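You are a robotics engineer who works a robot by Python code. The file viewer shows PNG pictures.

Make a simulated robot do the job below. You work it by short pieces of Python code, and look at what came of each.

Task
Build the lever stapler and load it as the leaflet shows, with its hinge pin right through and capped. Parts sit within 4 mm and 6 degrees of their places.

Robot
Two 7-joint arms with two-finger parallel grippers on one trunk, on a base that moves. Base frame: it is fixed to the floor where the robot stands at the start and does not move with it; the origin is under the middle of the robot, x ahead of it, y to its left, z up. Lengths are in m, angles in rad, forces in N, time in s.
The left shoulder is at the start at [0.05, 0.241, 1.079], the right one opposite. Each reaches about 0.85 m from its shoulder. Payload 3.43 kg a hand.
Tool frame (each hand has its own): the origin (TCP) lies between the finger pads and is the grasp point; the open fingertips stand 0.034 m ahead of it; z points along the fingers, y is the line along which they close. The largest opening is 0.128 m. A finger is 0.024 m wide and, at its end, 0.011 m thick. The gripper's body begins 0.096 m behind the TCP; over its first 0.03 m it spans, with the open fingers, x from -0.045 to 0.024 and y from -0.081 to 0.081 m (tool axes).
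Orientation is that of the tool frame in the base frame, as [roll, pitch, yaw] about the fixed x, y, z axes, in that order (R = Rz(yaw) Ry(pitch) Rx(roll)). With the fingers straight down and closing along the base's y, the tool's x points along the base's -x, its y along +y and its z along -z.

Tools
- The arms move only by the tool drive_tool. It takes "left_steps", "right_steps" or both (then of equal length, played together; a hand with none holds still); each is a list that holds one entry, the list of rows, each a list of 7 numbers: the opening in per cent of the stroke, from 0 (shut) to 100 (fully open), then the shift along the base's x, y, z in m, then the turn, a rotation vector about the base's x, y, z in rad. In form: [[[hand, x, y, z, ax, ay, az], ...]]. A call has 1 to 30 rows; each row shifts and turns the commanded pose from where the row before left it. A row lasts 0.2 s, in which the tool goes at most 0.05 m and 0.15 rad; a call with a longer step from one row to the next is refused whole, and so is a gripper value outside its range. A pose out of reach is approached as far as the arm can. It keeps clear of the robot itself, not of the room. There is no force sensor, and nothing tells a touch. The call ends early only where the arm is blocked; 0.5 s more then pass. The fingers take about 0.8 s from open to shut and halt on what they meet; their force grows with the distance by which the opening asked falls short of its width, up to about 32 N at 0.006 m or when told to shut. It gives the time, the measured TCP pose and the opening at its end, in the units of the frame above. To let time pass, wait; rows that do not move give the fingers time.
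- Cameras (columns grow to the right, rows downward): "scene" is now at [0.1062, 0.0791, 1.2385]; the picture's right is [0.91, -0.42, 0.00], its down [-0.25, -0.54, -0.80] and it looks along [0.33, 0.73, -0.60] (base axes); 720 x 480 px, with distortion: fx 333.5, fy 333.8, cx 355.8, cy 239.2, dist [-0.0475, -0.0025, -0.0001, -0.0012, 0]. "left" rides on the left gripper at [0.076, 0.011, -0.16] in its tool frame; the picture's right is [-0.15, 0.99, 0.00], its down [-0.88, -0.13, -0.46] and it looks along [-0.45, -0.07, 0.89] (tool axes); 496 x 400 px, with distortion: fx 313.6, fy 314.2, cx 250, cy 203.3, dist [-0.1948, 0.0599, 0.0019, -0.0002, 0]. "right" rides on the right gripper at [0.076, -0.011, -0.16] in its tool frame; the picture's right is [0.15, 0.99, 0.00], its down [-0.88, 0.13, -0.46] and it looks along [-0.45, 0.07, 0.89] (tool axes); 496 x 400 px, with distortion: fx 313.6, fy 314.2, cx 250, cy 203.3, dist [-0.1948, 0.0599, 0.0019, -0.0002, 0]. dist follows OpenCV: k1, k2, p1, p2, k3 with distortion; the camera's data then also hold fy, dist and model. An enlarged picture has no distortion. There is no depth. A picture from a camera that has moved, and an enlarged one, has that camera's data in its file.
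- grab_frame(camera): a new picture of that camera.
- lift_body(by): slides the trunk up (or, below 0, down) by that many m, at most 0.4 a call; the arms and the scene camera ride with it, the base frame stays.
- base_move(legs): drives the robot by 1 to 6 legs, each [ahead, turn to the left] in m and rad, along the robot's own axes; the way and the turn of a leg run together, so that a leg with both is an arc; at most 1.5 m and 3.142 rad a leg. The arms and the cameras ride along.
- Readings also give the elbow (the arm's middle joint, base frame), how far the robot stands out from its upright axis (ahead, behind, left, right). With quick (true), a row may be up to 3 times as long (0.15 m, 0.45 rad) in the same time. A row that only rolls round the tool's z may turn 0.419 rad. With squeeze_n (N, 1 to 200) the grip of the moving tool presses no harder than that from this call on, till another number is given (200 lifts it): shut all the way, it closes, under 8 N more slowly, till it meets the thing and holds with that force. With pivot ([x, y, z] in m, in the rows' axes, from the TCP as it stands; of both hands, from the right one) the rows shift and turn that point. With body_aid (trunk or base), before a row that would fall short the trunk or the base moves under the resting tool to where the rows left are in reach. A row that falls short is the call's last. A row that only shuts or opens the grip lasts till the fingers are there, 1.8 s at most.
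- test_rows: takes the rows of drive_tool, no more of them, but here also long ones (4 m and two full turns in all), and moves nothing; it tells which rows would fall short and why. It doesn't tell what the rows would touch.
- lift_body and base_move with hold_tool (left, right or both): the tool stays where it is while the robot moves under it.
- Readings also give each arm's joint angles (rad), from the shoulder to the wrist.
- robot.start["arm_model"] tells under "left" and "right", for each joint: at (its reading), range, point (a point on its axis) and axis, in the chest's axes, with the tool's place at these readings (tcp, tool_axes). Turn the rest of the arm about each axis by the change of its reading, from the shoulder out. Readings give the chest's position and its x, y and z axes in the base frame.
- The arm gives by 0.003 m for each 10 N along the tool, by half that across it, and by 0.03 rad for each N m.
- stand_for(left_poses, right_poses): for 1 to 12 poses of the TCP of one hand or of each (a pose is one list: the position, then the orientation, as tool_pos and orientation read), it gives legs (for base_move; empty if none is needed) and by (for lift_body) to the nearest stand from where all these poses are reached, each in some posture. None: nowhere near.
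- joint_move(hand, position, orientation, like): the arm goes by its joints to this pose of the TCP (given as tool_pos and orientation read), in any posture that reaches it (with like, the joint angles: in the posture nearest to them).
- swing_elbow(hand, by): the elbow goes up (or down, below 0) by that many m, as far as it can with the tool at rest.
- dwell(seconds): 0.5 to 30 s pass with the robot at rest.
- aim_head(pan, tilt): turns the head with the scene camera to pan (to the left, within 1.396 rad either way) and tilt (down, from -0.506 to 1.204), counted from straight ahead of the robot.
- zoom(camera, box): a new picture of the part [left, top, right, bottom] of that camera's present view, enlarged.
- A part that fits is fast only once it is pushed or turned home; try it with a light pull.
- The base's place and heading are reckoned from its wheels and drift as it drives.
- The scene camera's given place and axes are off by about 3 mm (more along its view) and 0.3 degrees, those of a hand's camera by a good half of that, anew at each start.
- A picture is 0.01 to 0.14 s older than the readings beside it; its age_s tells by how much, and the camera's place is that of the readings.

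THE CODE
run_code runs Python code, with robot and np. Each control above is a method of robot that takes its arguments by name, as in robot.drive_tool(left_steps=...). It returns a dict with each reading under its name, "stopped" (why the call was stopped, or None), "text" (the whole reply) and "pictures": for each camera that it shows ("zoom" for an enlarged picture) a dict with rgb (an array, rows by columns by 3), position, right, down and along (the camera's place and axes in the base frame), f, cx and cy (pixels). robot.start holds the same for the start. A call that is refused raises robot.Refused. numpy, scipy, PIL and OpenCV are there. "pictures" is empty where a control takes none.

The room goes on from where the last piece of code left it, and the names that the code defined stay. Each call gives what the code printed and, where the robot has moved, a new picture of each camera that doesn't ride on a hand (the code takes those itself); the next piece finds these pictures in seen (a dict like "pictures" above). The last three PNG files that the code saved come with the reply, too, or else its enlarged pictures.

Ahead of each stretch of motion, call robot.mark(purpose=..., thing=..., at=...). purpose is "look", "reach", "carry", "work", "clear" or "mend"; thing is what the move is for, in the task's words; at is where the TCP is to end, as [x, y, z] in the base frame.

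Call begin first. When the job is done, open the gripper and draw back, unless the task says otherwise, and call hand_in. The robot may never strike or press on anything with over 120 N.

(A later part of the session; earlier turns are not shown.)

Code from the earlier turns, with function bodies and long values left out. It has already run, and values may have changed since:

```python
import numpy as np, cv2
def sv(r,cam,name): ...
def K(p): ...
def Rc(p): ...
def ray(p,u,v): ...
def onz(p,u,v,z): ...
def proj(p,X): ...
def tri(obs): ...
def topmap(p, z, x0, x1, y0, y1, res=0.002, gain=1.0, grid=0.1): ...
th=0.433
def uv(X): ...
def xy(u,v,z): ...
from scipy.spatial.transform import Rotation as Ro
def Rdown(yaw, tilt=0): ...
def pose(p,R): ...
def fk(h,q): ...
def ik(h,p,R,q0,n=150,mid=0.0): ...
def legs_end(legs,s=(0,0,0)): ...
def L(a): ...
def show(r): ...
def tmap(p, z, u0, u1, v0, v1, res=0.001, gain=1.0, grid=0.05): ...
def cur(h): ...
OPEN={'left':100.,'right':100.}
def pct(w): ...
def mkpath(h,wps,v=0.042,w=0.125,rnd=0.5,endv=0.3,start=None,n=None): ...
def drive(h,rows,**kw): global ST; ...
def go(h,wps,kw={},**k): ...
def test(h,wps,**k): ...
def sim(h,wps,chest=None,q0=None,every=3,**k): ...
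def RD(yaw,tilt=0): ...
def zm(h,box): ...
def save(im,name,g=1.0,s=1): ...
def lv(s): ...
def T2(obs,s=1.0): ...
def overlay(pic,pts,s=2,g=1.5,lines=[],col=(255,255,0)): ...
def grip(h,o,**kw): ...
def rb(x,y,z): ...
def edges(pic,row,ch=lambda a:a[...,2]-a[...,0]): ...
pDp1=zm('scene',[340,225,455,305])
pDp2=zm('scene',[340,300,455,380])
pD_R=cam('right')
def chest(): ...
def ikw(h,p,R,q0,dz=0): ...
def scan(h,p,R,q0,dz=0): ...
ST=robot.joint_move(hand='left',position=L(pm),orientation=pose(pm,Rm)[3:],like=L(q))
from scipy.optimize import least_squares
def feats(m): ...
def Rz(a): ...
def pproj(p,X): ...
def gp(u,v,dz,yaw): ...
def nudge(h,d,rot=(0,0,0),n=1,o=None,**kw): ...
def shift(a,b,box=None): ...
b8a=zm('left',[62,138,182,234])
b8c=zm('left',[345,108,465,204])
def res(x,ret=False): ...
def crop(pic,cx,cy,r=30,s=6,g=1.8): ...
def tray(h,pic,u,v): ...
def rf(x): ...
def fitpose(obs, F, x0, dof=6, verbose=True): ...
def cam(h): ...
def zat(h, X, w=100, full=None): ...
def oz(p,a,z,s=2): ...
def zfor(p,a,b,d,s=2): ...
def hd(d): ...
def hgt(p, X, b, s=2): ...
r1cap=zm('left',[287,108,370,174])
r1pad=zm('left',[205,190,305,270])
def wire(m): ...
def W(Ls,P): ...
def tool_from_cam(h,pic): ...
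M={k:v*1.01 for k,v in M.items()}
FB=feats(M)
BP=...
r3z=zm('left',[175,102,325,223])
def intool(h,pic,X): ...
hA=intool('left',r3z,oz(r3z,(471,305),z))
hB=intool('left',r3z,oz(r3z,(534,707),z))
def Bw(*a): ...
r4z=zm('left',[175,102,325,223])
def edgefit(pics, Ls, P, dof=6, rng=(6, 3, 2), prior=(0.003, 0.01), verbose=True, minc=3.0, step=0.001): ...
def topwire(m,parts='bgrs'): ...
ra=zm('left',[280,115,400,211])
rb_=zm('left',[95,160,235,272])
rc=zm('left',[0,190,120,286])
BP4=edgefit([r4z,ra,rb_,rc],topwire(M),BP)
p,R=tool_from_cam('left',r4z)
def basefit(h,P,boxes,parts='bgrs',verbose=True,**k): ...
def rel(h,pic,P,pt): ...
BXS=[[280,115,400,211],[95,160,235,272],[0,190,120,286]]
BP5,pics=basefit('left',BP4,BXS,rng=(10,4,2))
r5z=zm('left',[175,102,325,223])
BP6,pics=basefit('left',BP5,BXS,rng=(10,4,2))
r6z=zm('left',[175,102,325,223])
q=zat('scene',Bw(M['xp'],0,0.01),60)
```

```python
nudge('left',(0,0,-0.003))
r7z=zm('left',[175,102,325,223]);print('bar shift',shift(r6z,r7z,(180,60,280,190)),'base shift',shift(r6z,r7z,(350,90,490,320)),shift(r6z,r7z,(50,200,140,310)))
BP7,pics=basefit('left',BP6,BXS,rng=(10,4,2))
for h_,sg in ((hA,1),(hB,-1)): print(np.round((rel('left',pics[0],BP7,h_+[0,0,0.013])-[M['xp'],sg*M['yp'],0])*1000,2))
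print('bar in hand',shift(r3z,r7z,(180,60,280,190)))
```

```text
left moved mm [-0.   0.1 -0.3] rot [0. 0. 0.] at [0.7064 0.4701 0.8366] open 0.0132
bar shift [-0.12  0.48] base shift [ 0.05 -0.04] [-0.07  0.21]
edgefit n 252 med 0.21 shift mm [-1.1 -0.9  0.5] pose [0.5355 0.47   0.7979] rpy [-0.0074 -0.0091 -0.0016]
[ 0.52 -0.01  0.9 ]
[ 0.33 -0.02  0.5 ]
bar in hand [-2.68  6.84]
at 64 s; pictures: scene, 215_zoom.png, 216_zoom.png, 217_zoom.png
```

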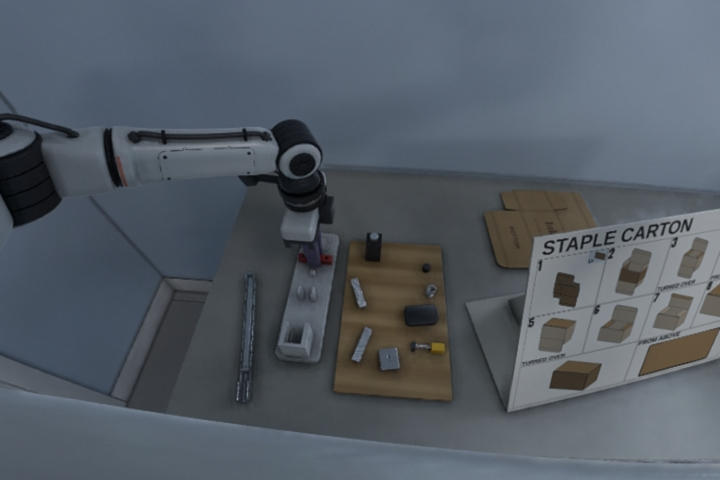

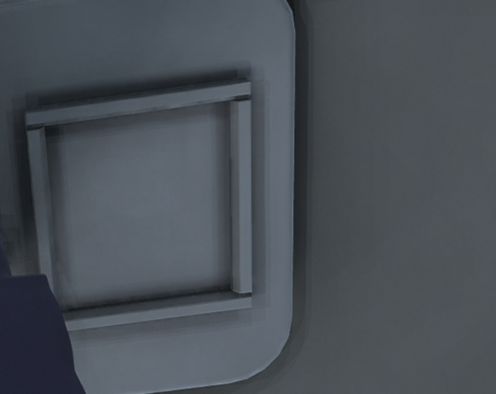

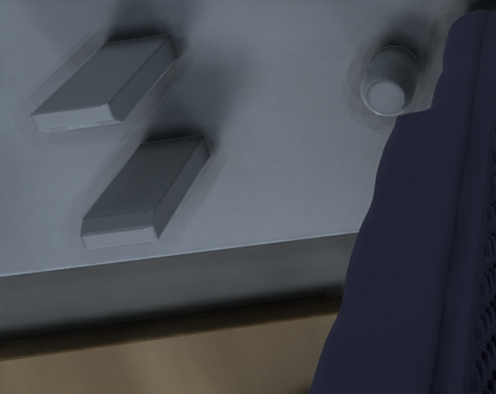

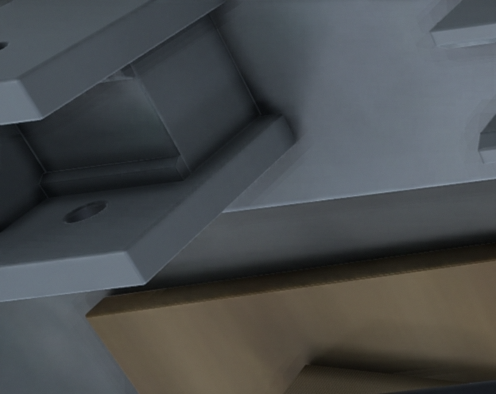

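```python
def release(h,o,unload=(0,0,0)):
    rows=[]
    if np.any(unload): rows.append([OPEN[h]]+L(xy(*unload))+[0,0,0])
    rows.append([float(o),0,0,0,0,0,0]);drive(h,rows);print('released',ST[h+'_opening'],uv(ST[h+'_tool_pos']))
robot.mark(purpose='clear',thing='red bar',at=L(cur('left')[0]+[0,0,0.04]))
release('left',19,(0,0,0.006))
rel1=zm('left',[175,102,325,223])
robot.mark(purpose='reach',thing='anvil',at=L(xy(0.5275,0.319,0.829)))
p,R=cur('left')
go('left',[(p+[0,0,0.035],R,19,0.03),(xy(0.64,0.40,0.895),RD(-1.5),35),(xy(0.5275,0.319,0.875),RD(-np.pi/2+0.13),39)])
a1=cam('left');a1z=zat('left',xy(0.5275,0.319,0.8),110,a1);save(a1['rgb'],'z1.png',1.3,1.5);save(a1z['rgb'],'z2.png',1.3,2)
```

```text
released 0.0239 [0.7066 0.4697 0.8364]
left rows 9 err mm [-1.5  0.3  0.4] rot [ 0.001 -0.005  0.   ] at [0.526  0.3193 0.8754] open 0.0487 q [1.388, 0.152, -1.758, 1.908, 1.325, -1.433, 0.36] elb [0.5744 0.6108 1.1596]
at 67 s; pictures: scene, z1.png, z2.png
```

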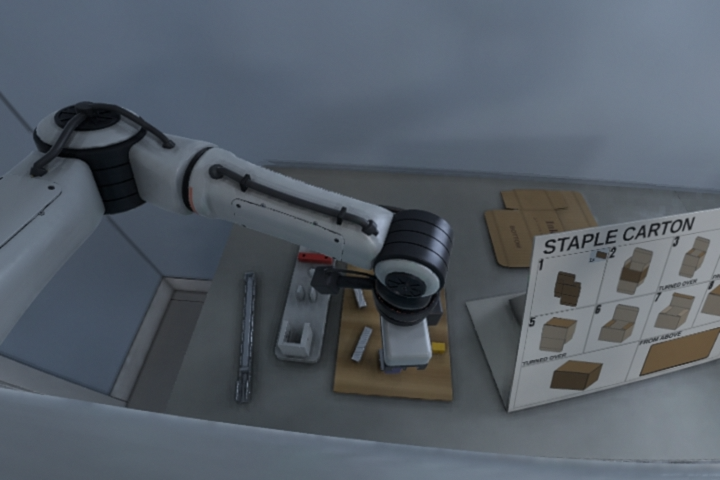

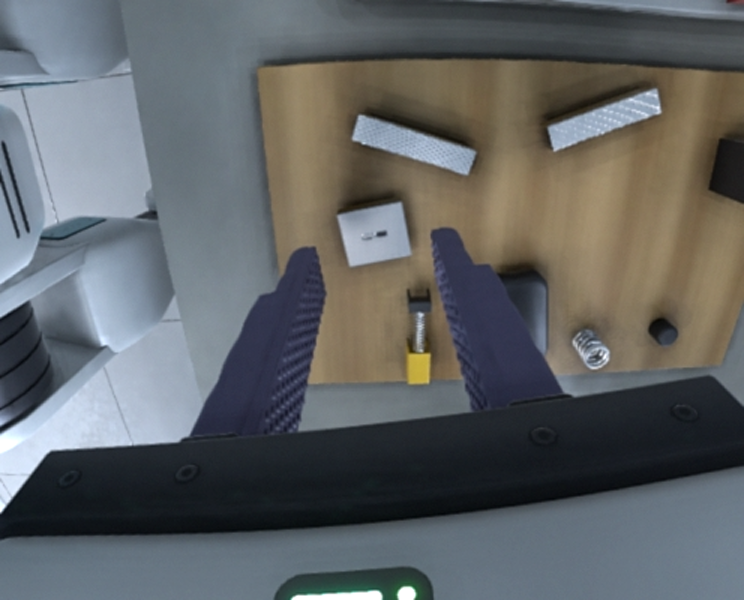

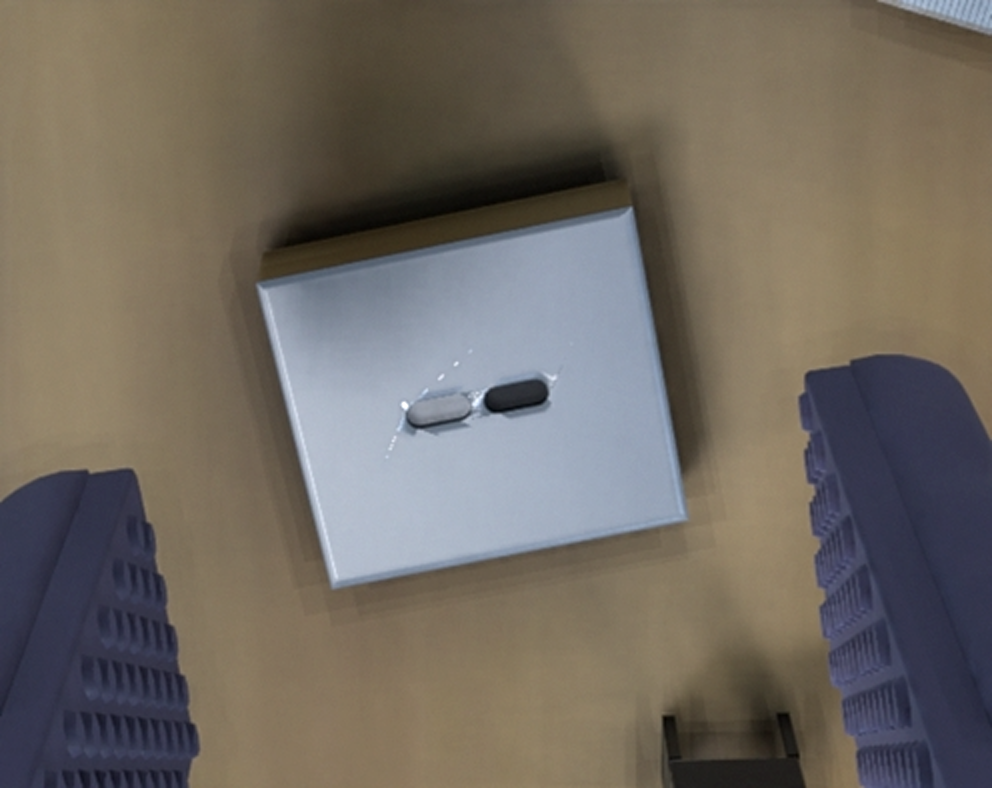

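```python
cs=[(256,284),(634,206),(688,520),(332,589)]
for z in [0.80,0.802]:
    c=[oz(a1z,a,z) for a in cs];print(z,[round(np.linalg.norm(c[i]-c[(i+1)%4]),4) for i in range(4)],uv(np.mean(c,0)),hd(c[1]-c[0]),hd(c[2]-c[3]),hd(c[3]-c[0]),hd(c[2]-c[1]),hgt(a1z,c[0],(263,254)),hgt(a1z,c[1],(627,180)))
a1p=zm('left',[238,188,321,258]);a1s2=zm('left',[225,55,330,139]);a1s1=zm('left',[350,40,455,124]);a1sp=zm('left',[375,195,458,261]);a1pin=zm('left',[413,80,496,146])
save(np.hstack([a1p['rgb'],a1sp['rgb']]),'z1.png',1.4,2);save(np.hstack([a1s2['rgb'],a1s1['rgb']]),'z2.png',1.2,2)
```

```text
0.8 [np.float64(0.0341), np.float64(0.0299), np.float64(0.0338), np.float64(0.0298)] [0.5256 0.3188 0.8   ] 0.18786637364227066 0.18637141005642774 -1.3848813782865557 -1.394422095780764 (0.0097, array([0.3, 0.1])) (0.0092, array([ 1.5, -0.3]))
0.802 [np.float64(0.0338), np.float64(0.0296), np.float64(0.0335), np.float64(0.0296)] [0.5256 0.3194 0.802 ] 0.18786637364226938 0.18637141005642874 -1.3848813782865548 -1.3944220957807614 (0.0096, array([0.3, 0.1])) (0.0092, array([ 1.5, -0.3]))
at 67 s; pictures: z1.png, z2.png
```

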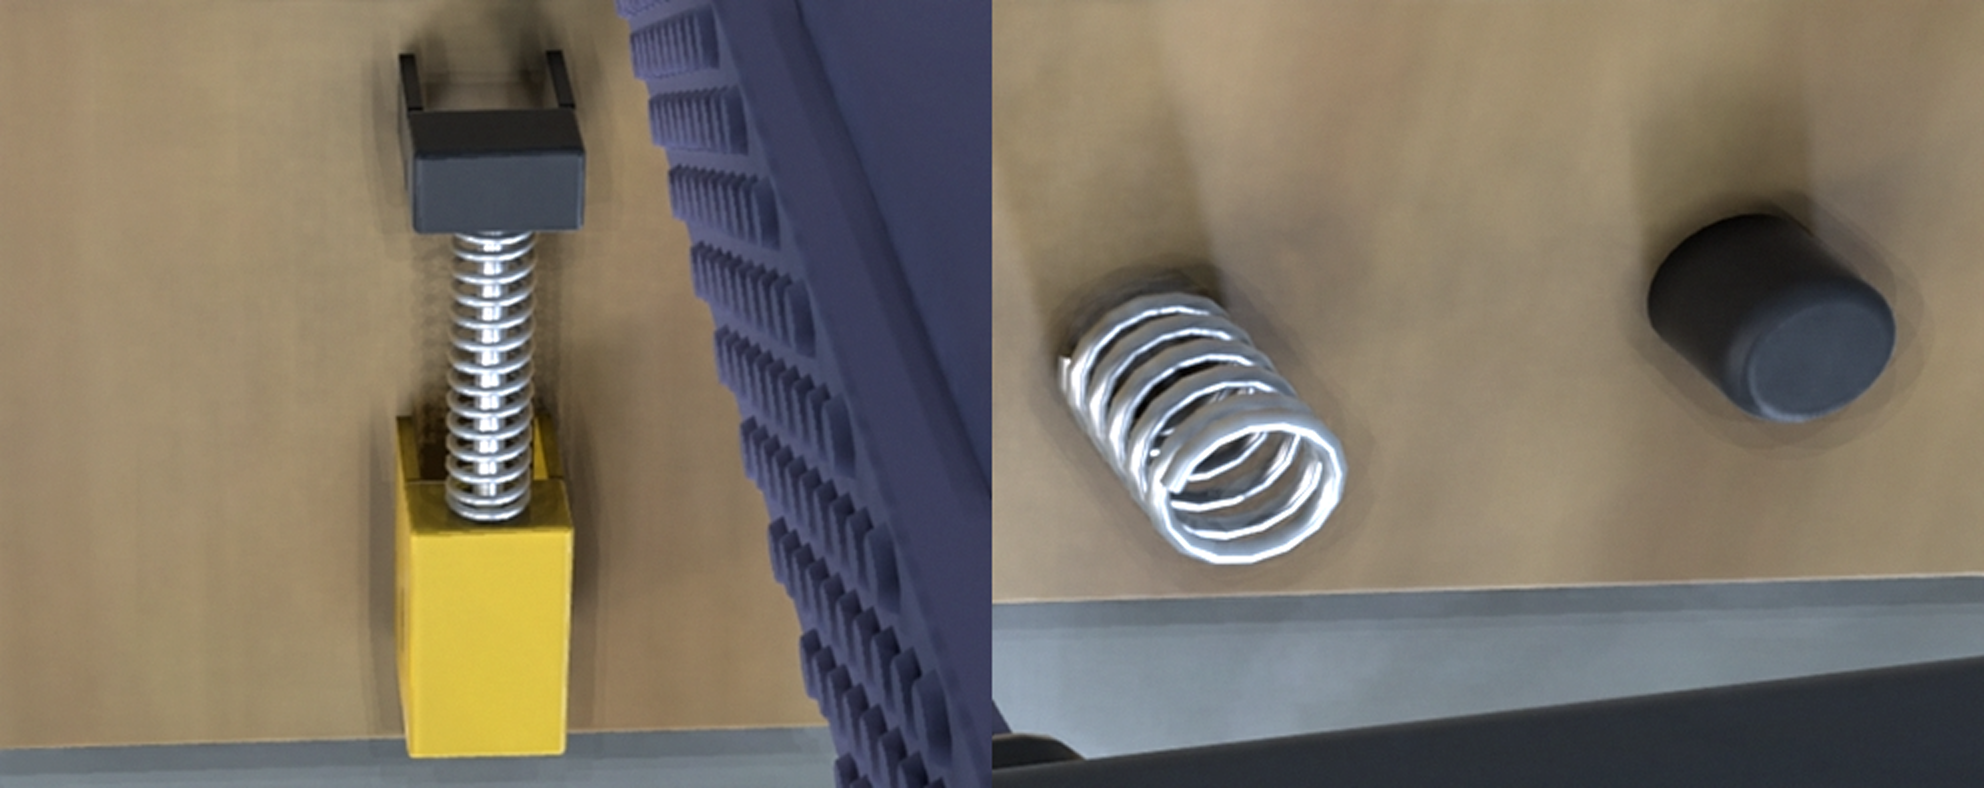

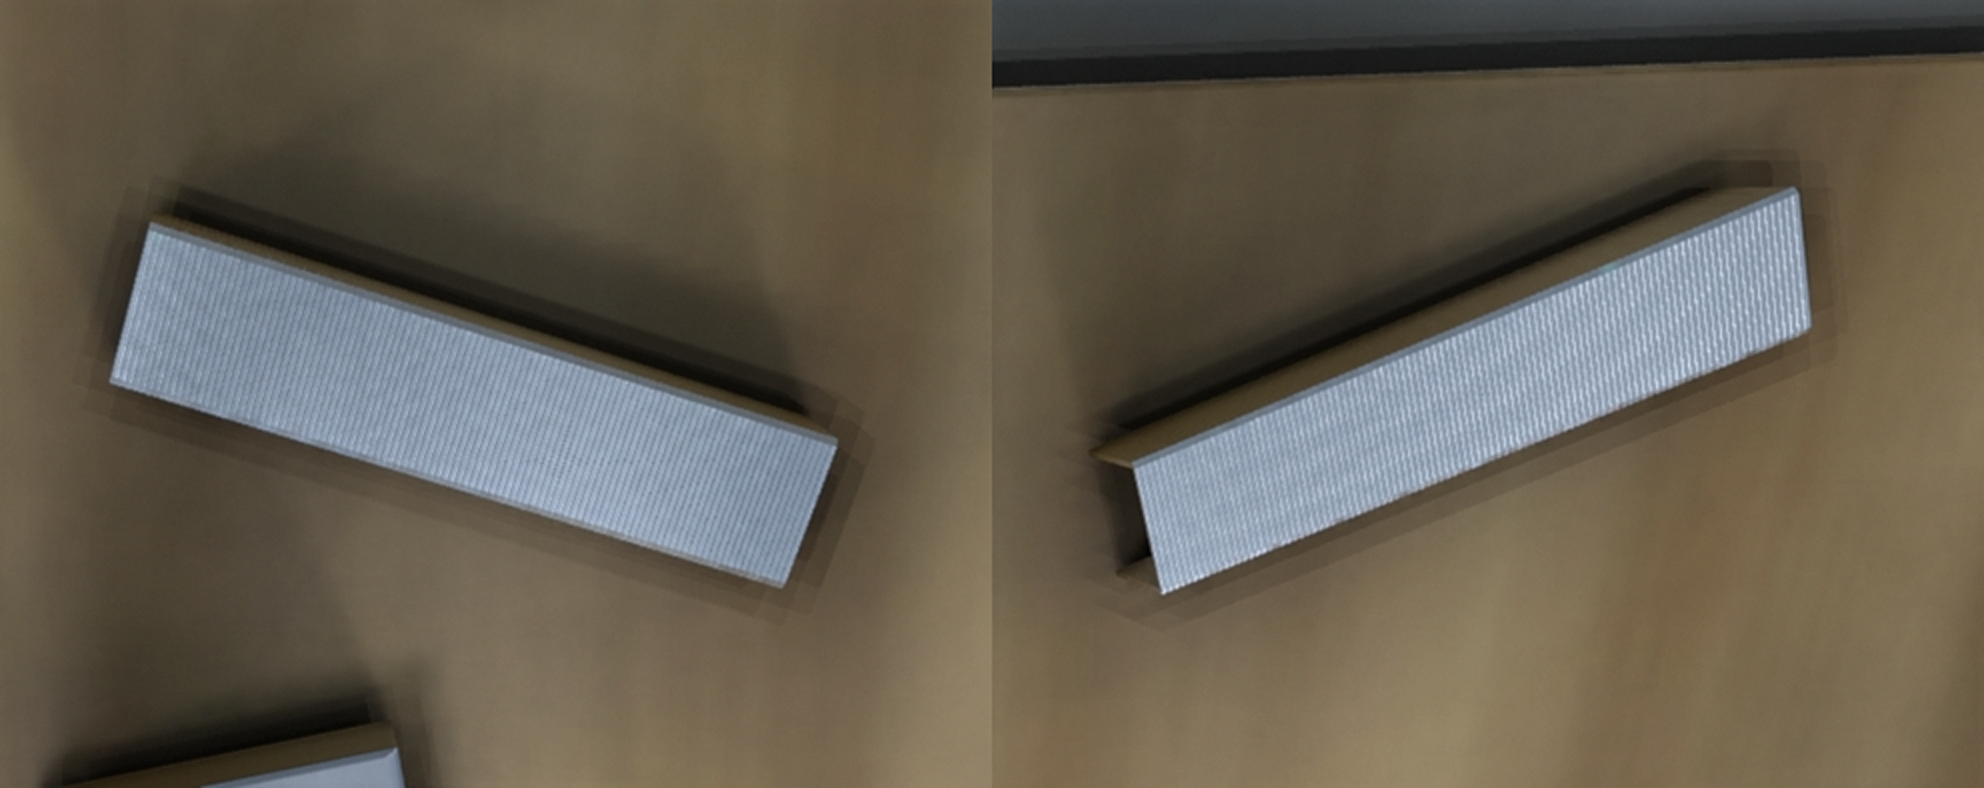

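```python
go('left',[(xy(0.5256,0.3188,0.8276),RD(-np.pi/2+0.187),36)],v=0.025)
grip('left',0)
a2=cam('left');AB=[180,110,320,222];a2z=zm('left',AB);save(a2z['rgb'],'z1.png',1.3,2)
```

```text
left rows 3 err mm [-0.1 -0.6 -0.2] rot [-0.     0.002  0.002] at [0.5255 0.3182 0.8274] open 0.0459 q [1.3, 0.138, -1.838, 1.836, 1.223, -1.36, 0.398] elb [0.5693 0.609  1.136 ]
opening 0.0334 [0.526  0.318  0.8277] [-3.137, -0.001, 2.193]
at 69 s; pictures: scene, z1.png
```

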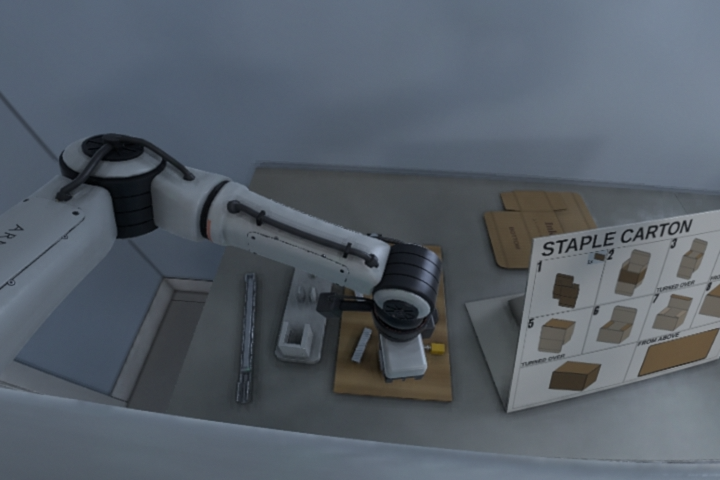

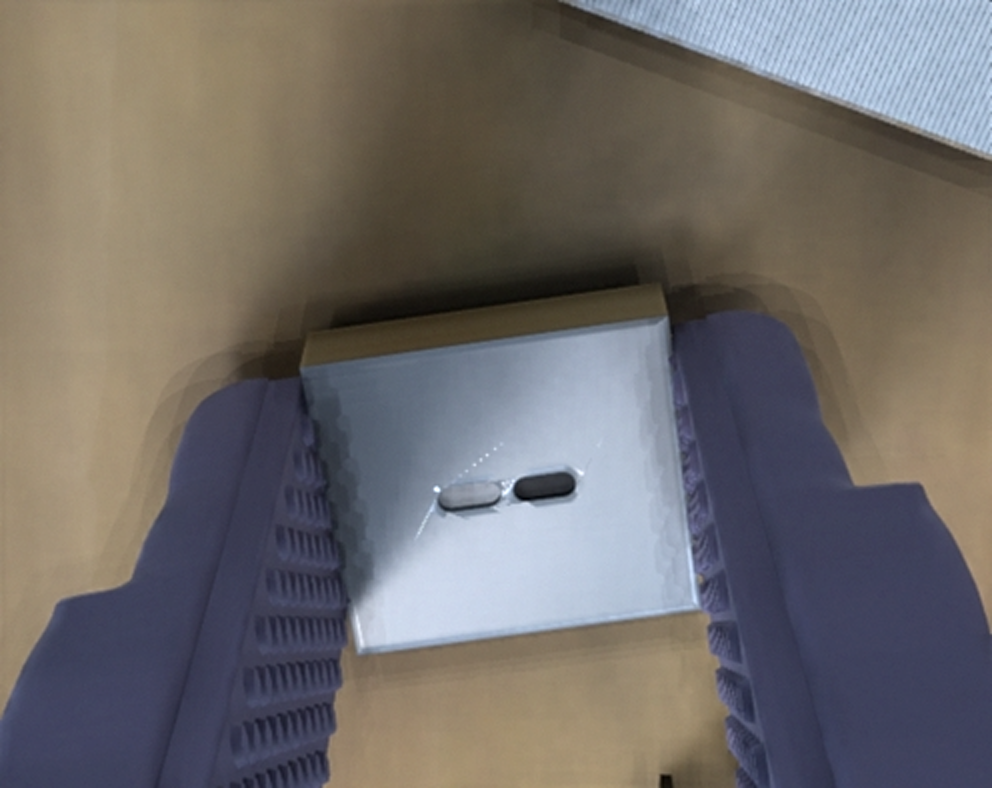

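```python
FA=dict(a=(-0.015,-0.017,0.0093),b=(-0.015,0.017,0.0093),c=(0.015,0.017,0.0093),d=(0.015,-0.017,0.0093),a0=(-0.015,-0.017,0.0003),b0=(-0.015,0.017,0.0003))
Pa=fitpose([(a2z,2,dict(a=(300,366),b=(668,317),c=(701,609),d=(357,656),a0=(309,334),b0=(661,284)))],FA,(xy(0.526,0.318,0.79),Rz(th-np.pi/2+0.187)),dof=4)
def hold(h,pic,P):
    p,R=tool_from_cam(h,pic);return R.T@(P[0]-p),R.T@P[1]
def toolfor(Hd,P):   # tool pose that puts the held thing at pose P
    R=P[1]@Hd[1].T;return P[0]-R@Hd[0],R
def relP(h,pic,B,Hd):
    p,R=tool_from_cam(h,pic);t=B[1].T@(p+R@Hd[0]-B[0]);return t,Ro.from_matrix(B[1].T@R@Hd[1]).as_rotvec()
Ha=hold('left',a2z,Pa);print(np.round(Ha[0],4))
BP=(xy(0.536,0.4705,0.7977),Rz(th-0.002));xr=(M['r0']+M['r1'])/2
T,Rt=toolfor(Ha,(Bw(xr,0,0),BP[1]));print(uv(T))
robot.mark(purpose='carry',thing='anvil',at=L(T))
p,R=cur('left')
go('left',[(p+[0,0,0.035],R,None,0.025),(xy(0.62,0.39,0.895),RD(-0.8)),(xy(0.735,0.46,0.88),Rt),(T+[0,0,0.012],Rt,None,0.025)])
a3=cam('left');save(overlay(a3,[],2,1.4,W(topwire(M),BP)),'z1.png');a3z=zm('left',AB);save(overlay(a3z,[],2,1.4,W(topwire(M),BP)),'z2.png')
```

```text
pose [0.5276 0.317  0.7902] rpy [ 0.      0.     -1.3837] rms 0.99 max 2.2
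[-0.0013  0.0003  0.0377]
[0.7483 0.47   0.8354]
left rows 16 err mm [-0.1  1.2 -1.2] rot [-0.001 -0.004 -0.002] at [0.7481 0.4712 0.8462] open 0.0334 q [1.314, 0.417, -1.623, 1.3, 1.381, -1.353, 0.915] elb [0.5515 0.6931 1.1488]
at 73 s; pictures: scene, z1.png, z2.png
```

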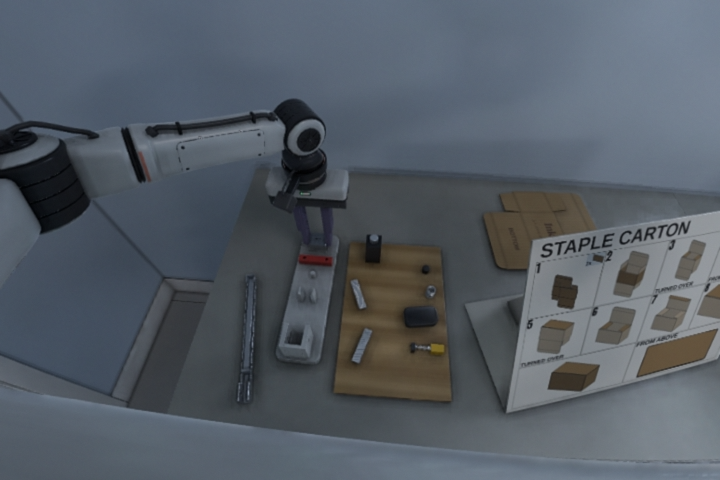

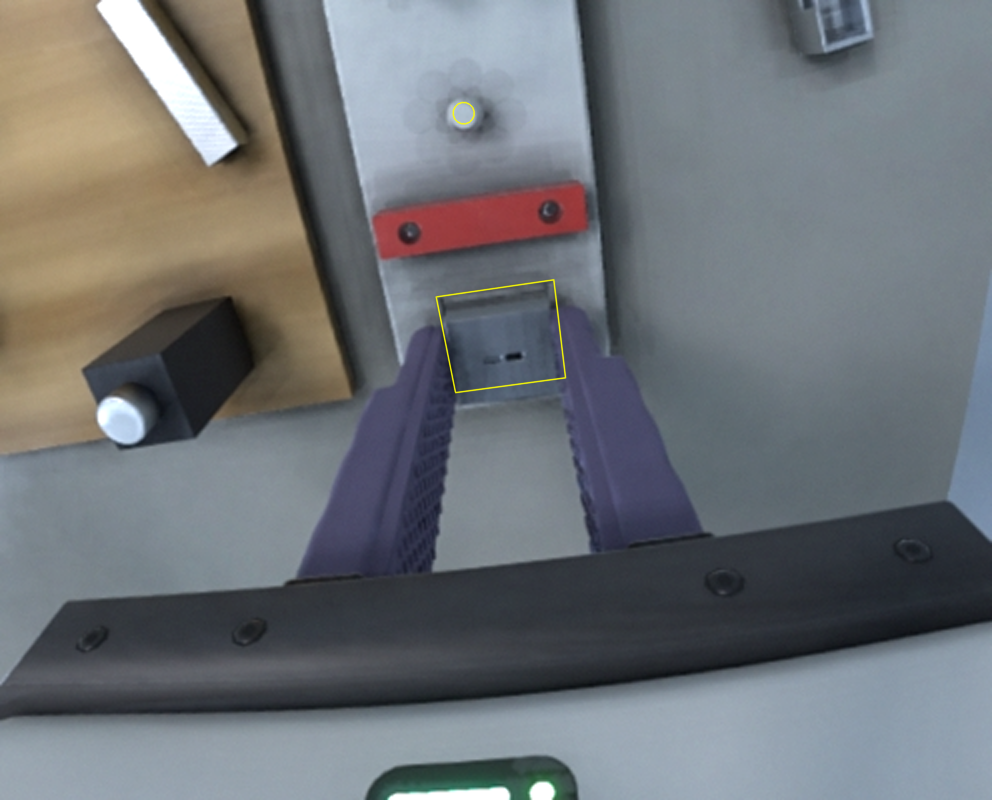

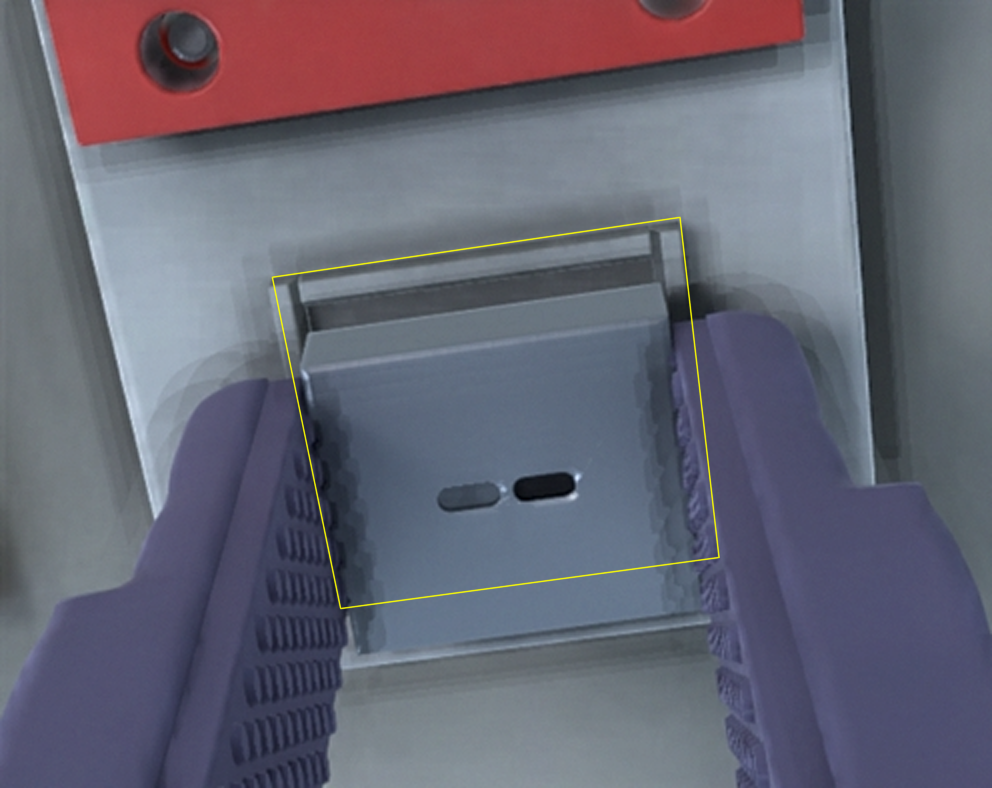

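```python
a3s=zm('left',[190,25,273,91]);a3pin=zm('left',[30,135,140,223])
Bq=edgefit([a3s],topwire(M,'s'),BP,dof=4,rng=(10,4,2),prior=(0.002,0.001))
sp=(pproj(a3s,Bq[1]@np.array(FB['SP'])+Bq[0])[0]+.5)*2-.5
B3=fitpose([(a3z,2,dict(R0R=(269,284),R0L=(681,224),PR=(190,37))),(a3s,2,dict(SP=sp))],FB,BP,dof=4)
t,rv=relP('left',a3z,B3,Ha);print(np.round((t-[xr,0,0])*1000,2),np.round(rv,4))
save(overlay(a3pin,[],2,1.6),'z1.png')
```

```text
edgefit n 5 med 0.22 shift mm [ 0.7  1.  -0.1] pose [0.5367 0.4715 0.7976] rpy [ 0.     0.    -0.002]
pose [0.5367 0.4742 0.7992] rpy [ 0.      0.     -0.0219] rms 3.31 max 8.2
[-0.63  0.87 10.13] [-0.0003 -0.0058  0.0146]
at 73 s; pictures: z1.png
```

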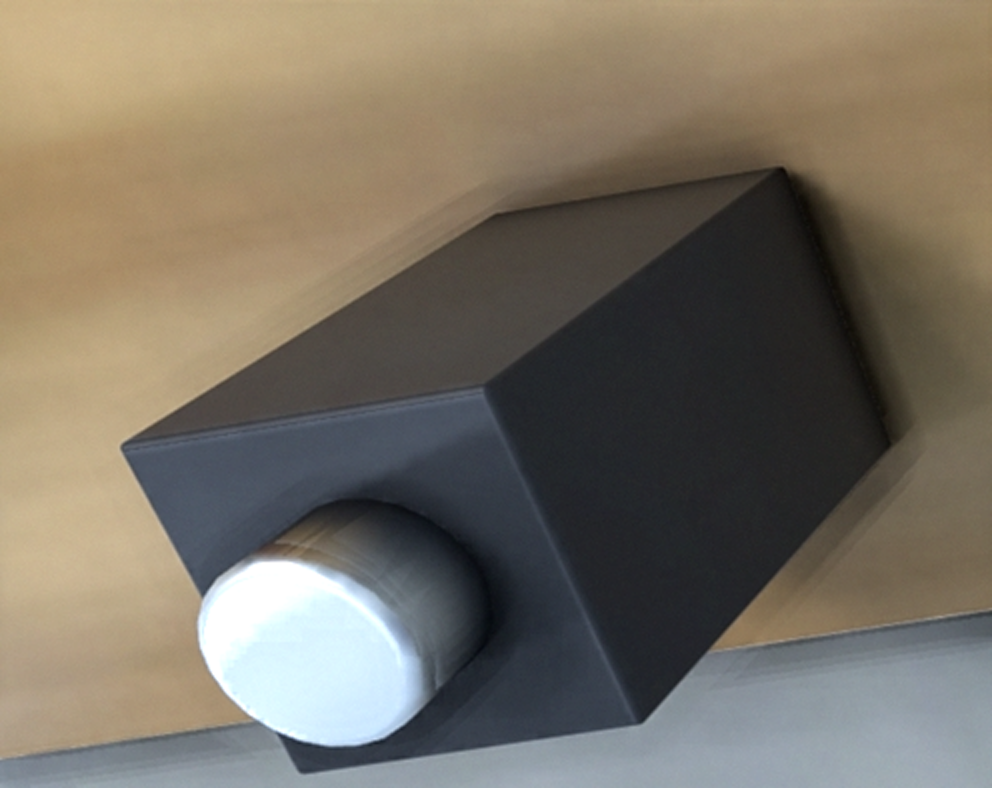

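```python
B3=fitpose([(a3z,2,dict(R0R=(269,284),R0L=(681,224),PR=(190,37)))],FB,BP,dof=4)
t,rv=relP('left',a3z,B3,Ha);e=t-[xr,0,0];print(np.round(e*1000,2),np.round(rv,4))
nudge('left',(-e[0],-e[1],-0.0065),n=2)
a4z=zm('left',AB);save(a4z['rgb'],'z1.png',1.5,2)
```

```text
pose [0.5364 0.4704 0.7988] rpy [ 0.      0.     -0.0015] rms 1.07 max 2.2
[-0.38  0.43 10.55] [-0.0003 -0.0058 -0.0058]
left moved mm [ 0.7 -0.6 -4.5] rot [0. 0. 0.] at [0.7488 0.4705 0.8417] open 0.0334
at 74 s; pictures: scene, z1.png
```

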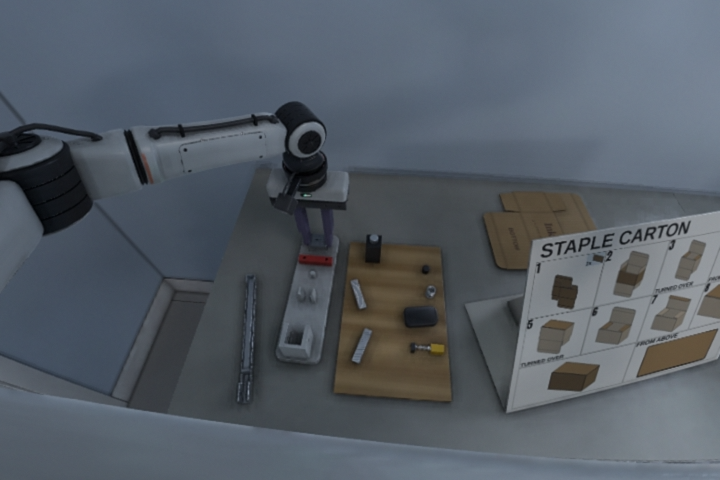

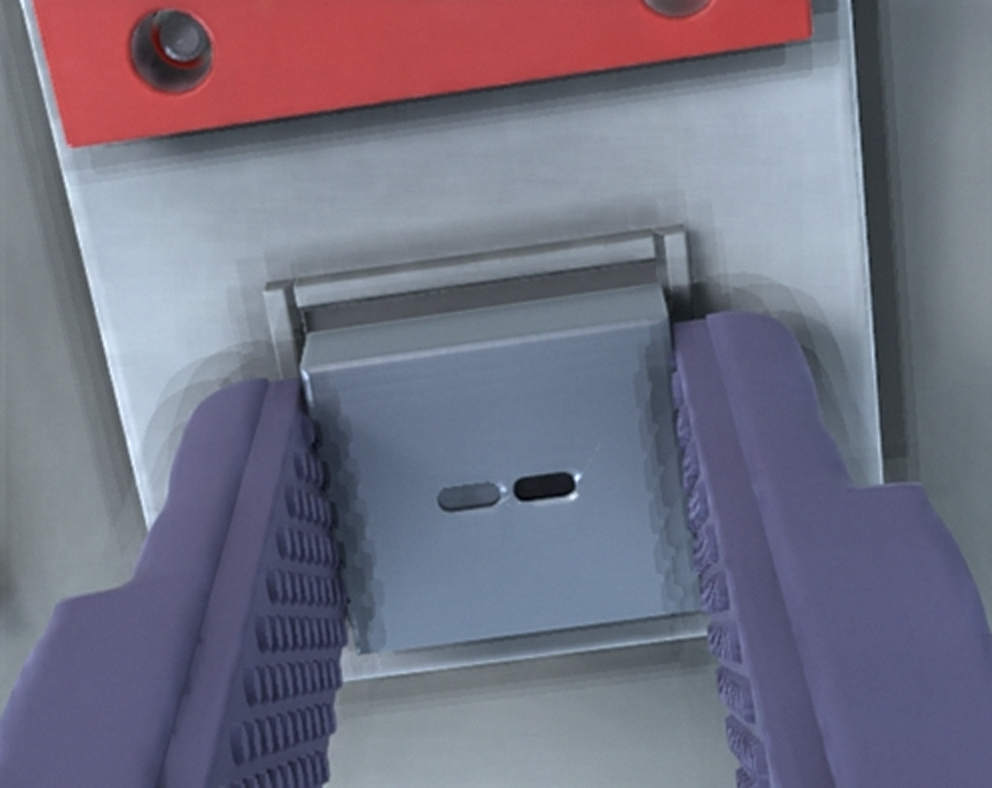

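```python
B4=fitpose([(a4z,2,dict(R0R=(264,285),R0L=(685,225),PR=(182,37)))],FB,BP,dof=4)
t,rv=relP('left',a4z,B4,Ha);e=t-[xr,0,0];print(np.round(e*1000,2),np.round(rv,4))
nudge('left',(-e[0],-e[1],-e[2]-0.0035),n=4)
a5z=zm('left',AB);save(a5z['rgb'],'z1.png',1.5,2)
q=zat('scene',Bw(xr,0,0.005),60);save(q['rgb'],'z2.png',1.8,1)
```

```text
pose [0.5369 0.4716 0.7972] rpy [0.     0.     0.0023] rms 1.94 max 2.8
[0.71 0.21 6.27] [-0.0006 -0.0056 -0.0087]
left moved mm [-1.2 -0.9 -2.8] rot [ 0.004 -0.001  0.   ] at [0.7477 0.4696 0.8389] open 0.0334
at 75 s; pictures: scene, z1.png, z2.png
```

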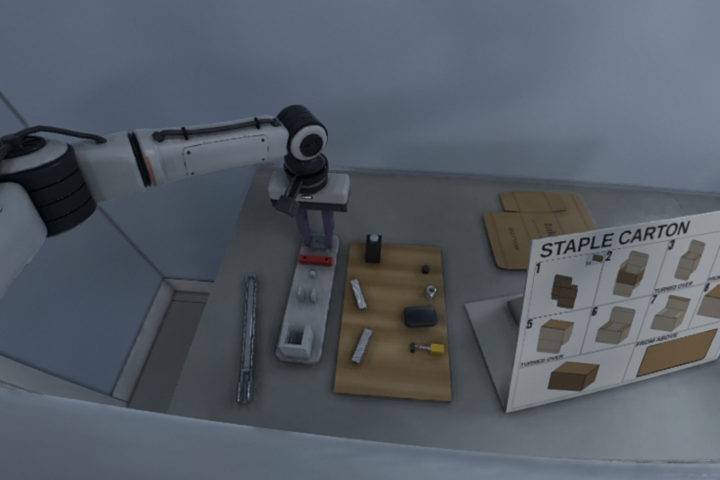

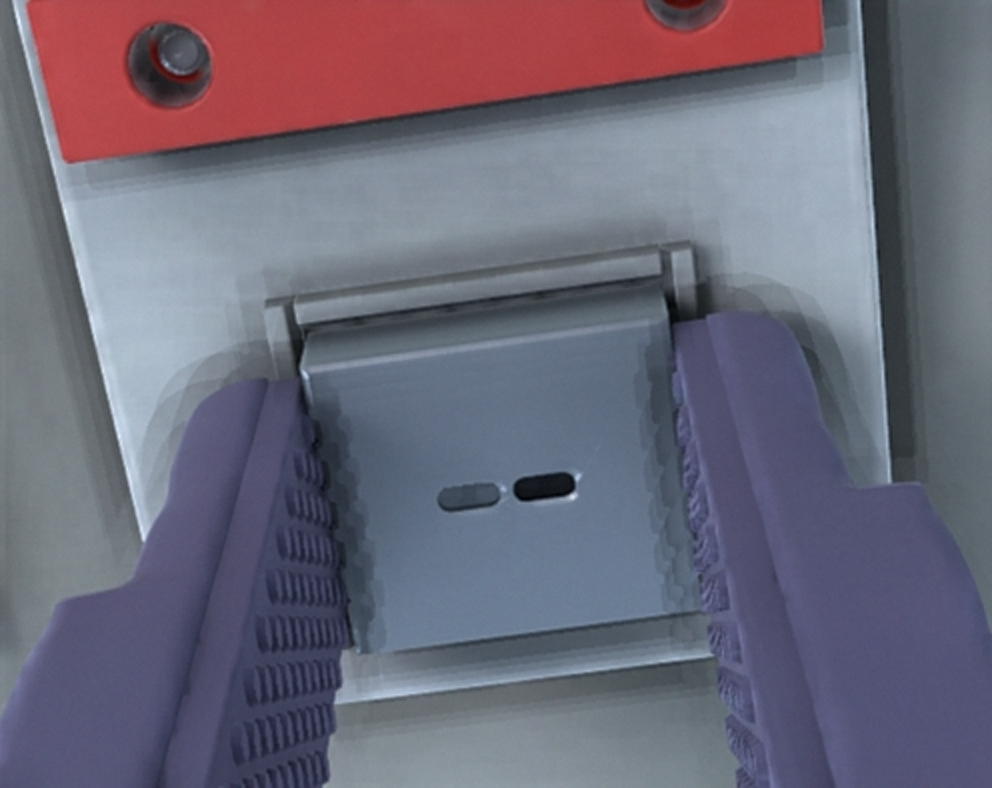

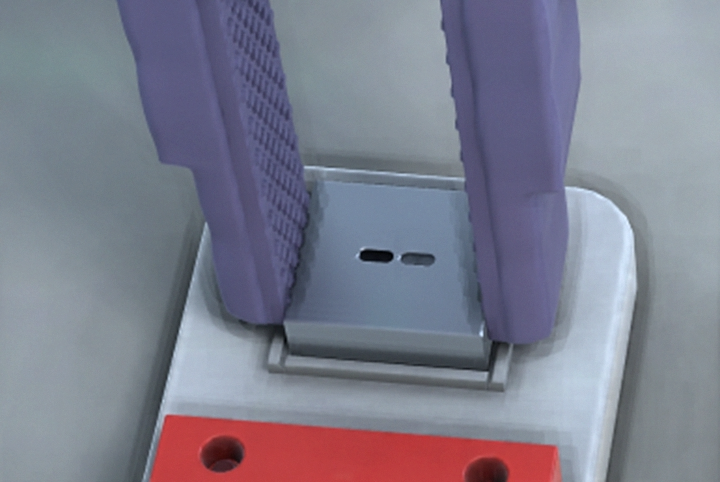

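```python
B5=fitpose([(a5z,2,dict(R0R=(265,300),R0L=(691,241),PR=(178,48)))],FB,BP,dof=4)
t,rv=relP('left',a5z,B5,Ha);e=t-[xr,0,0];print(np.round(e*1000,2),np.round(rv,4))
# inner shape of the recess from the earlier close picture
def inB(pic,B,a,zb,s=2):
    d=B[1].T@ray(pic,(a[0]+.5)/s-.5,(a[1]+.5)/s-.5);o=B[1].T@(pic['position']-B[0]);return o+d*(zb-o[2])/d[2]
B8=fitpose([(b8a,2,dict(TRL=(46,171),TFL=(545,99),IFL=(549,198),IFR=(572,555),TFR=(578,659),TRR=(61,724),HLi=(411,282),HRo=(431,705),BFR=(824,700))),
 (b8c,2,dict(PL=(1167-992,268),PR=(1248-992,719),R0L=(1420-992,271),R1L=(1814-992,217),R0R=(1501-992,681),R1R=(1904-992,631)))],FB,BP,verbose=False)
for n,a,zb in [('rear top in',(1450-992,296),M['hr']),('front top in',(1797-992,250),M['hr']),('front bottom in',(1773-992,262),0),('front bottom in2',(1846-992,610),0),('left top in',(1424-992,289),M['hr']),('left bottom in',(1600-992,291),0),('right top in',(1498-992,660),M['hr'])]:
    print(n,np.round(inB(b8c,B8,a,zb)*1000,2))
print(M['r0'],M['r1'],xr)
q2=zat('left',Bw(xr,0,0.003),83);save(q2['rgb'],'z1.png',1.6,2)
```

```text
pose [0.5365 0.4704 0.7979] rpy [0.     0.     0.0022] rms 1.92 max 4.5
[ 0.46 -0.03  1.76] [ 0.0047 -0.0051 -0.0081]
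rear top in [197.48  17.38   2.58]
front top in [229.92  17.31   2.58]
front bottom in [229.13  17.2    0.  ]
front bottom in2 [228.85 -17.41   0.  ]
left top in [195.21  18.42   2.58]
left bottom in [212.71  16.62  -0.  ]
right top in [195.38 -18.38   2.58]
0.19517930173830614 0.23207824711400543 0.2136287744261558
at 75 s; pictures: z1.png
```

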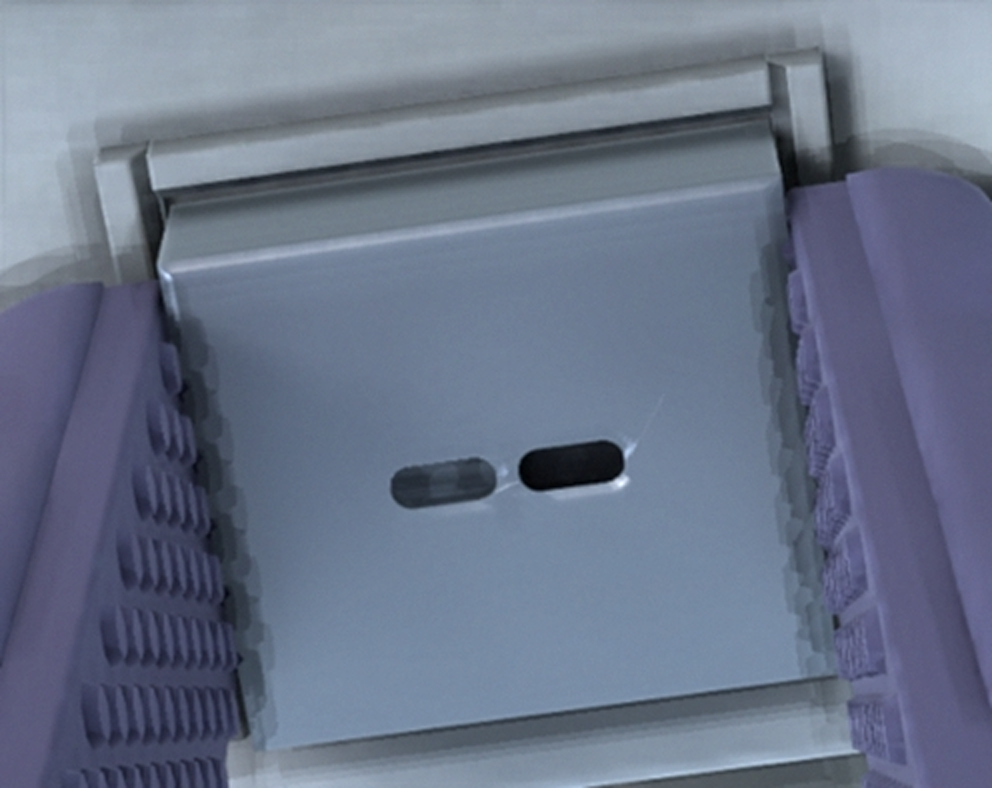

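```python
robot.mark(purpose='work',thing='anvil',at=L(cur('left')[0]-[0,0,0.002]))
p0=cur('left')[0]
drive('left',[[0.0]+L(xy(-0.0005,0,0.006))+[0,0,0],[0.0]+L(xy(-0.0006,0,0))+[0,0,0],[0.0]+L(xy(0,0,-0.002))+[0,0,0],[0.0]+L(xy(0,0,-0.002))+[0,0,0]])
print(uv(cur('left')[0]-p0),ST['left_orientation'])
q3=zat('left',Bw(xr,0,0.003),83);a6z=zm('left',AB);q=zat('scene',Bw(xr,0,0.005),40)
save(np.hstack([q2['rgb'],q3['rgb']]),'z1.png',1.6,1.5);save(q['rgb'],'z2.png',1.8,1.3)
```

```text
[ 0.001   0.0011 -0.0007] [-3.14, 0.01, -2.712]
at 76 s; pictures: scene, z1.png, z2.png
```

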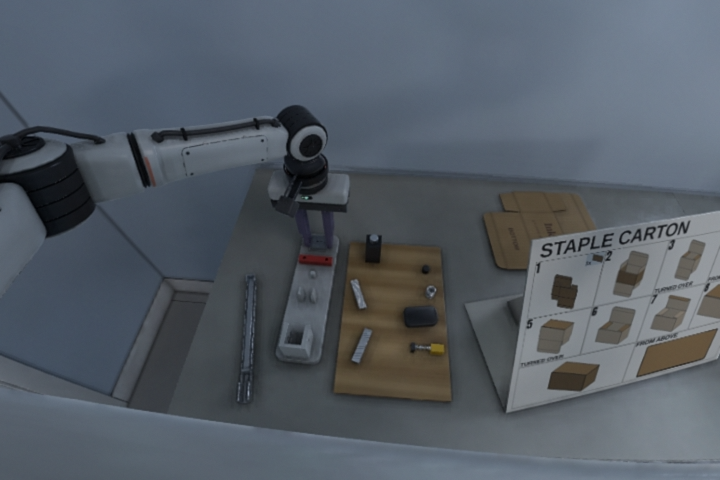

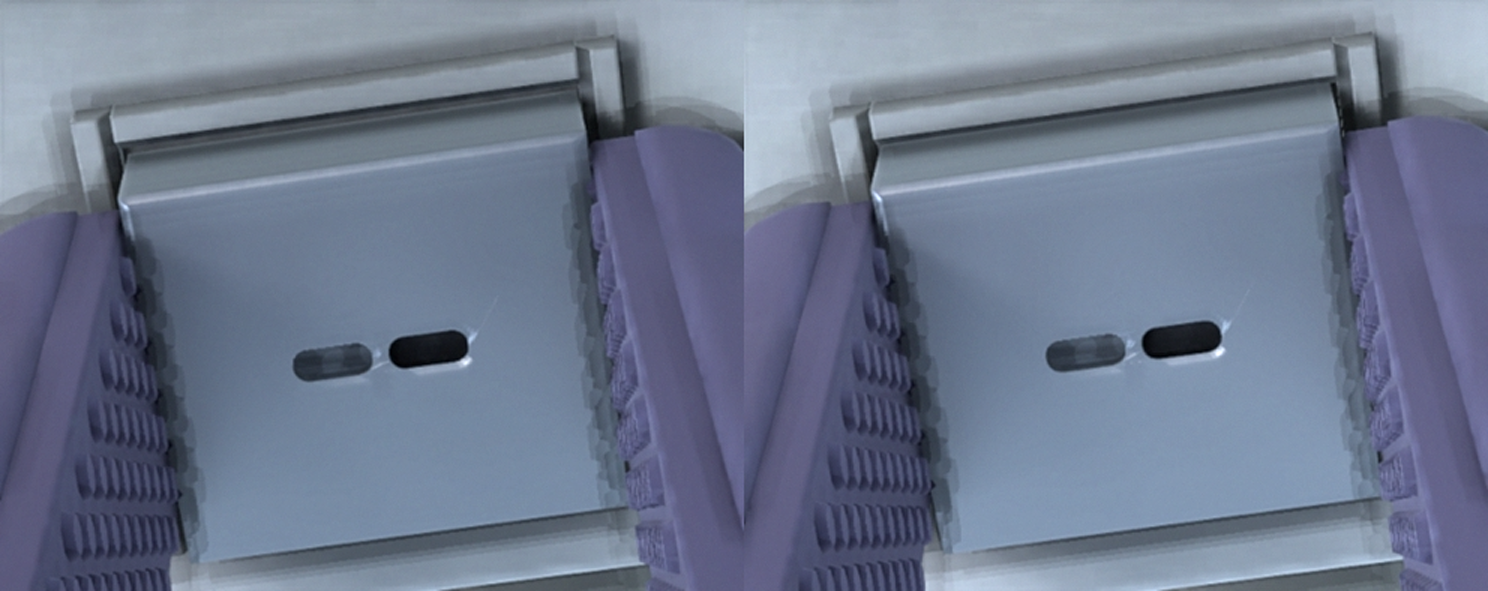

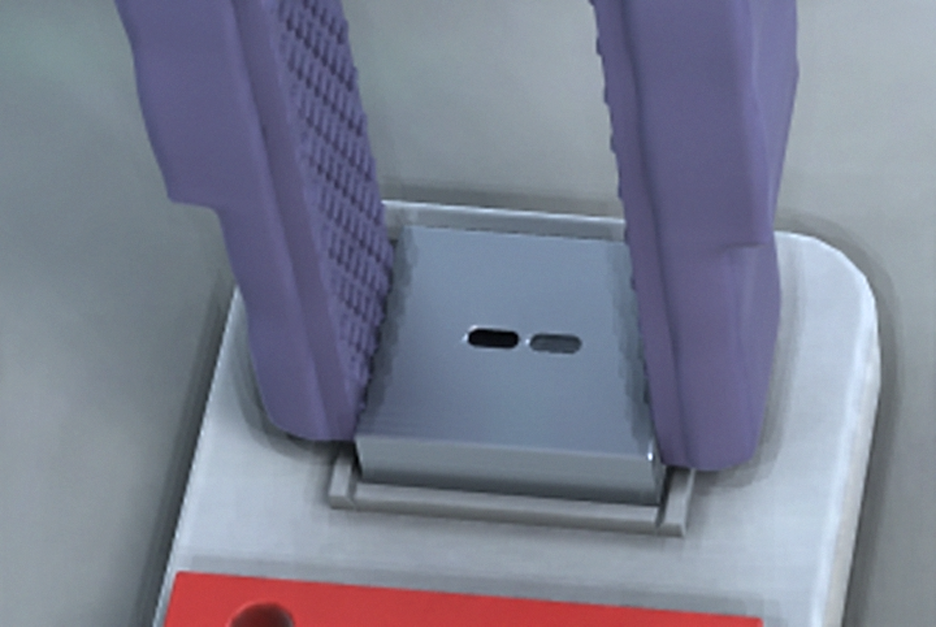

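```python
ZB=0.790
b=oz(a1sp,(1146-992,352),ZB+0.001);print('spring bottom',uv(b))
zt=least_squares(lambda h:(pproj(a1sp,b+[0,0,h[0]])[0]+.5)*2-.5-(1250-992,487),[0.02],x_scale=0.001);print(zt.x,zt.fun)
for z in (0.808,0.811,0.814): print(z,uv(oz(a1sp,(1250-992,487),z)),np.linalg.norm(oz(a1sp,(1151-992,505),z)-oz(a1sp,(1348-992,468),z)))
print('cap',T2([(a1sp,(1818-992)*0.75,352*0.75),(r1cap,1110-744,324)],1.5))
def hfix(pic,d=(0.0083,0.0075)):
    q=dict(pic);q['cx']=pic['cx']+d[0]*pic['f'];q['cy']=pic['cy']+d[1]*pic['f'];return q
hp2=hfix(pDp2);hp1=hfix(pDp1)
print('spring (head)',uv(oz(hp1,(733,500),0.811,1.3)))
print('pad',[uv(oz(hp2,(a,b-627),0.802,1.3)) for a,b in [(513,700),(760,672),(778,790),(525,815)]])
print('leaflet corner',T2([(a3,0,0)] and [(hfix(seen['scene']),535,238),(pD_R,*proj(pD_R,xy(0.61,0.155,1.04))[0])]))
save(overlay(pD_R,[xy(0.61,0.155,1.04)],1.5),'z1.png');save(r1pad['rgb'],'z2.png',1.5,1.5)
```

```text
spring bottom [0.6559 0.2476 0.791 ]
[0.02195005] [ 2.45021441 -1.95334718]
0.808 [0.6587 0.2441 0.808 ] 0.016775639597908894
0.811 [0.6569 0.2462 0.811 ] 0.016554422372441945
0.814 [0.6552 0.2482 0.814 ] 0.01633320514697503
cap (array([0.7107, 0.2502, 0.7999]), [(-2.3, 8.4), (-7.9, -7.7)])
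spring (head) [0.6578 0.2441 0.811 ]
pad [array([0.6169, 0.2935, 0.802 ]), array([0.6292, 0.2356, 0.802 ]), array([0.6002, 0.2328, 0.802 ]), array([0.5889, 0.2905, 0.802 ])]
leaflet corner (array([0.6146, 0.1579, 1.0356]), [(0.7, 2.1), (1.7, 1.8)])
at 76 s; pictures: z1.png, z2.png
```

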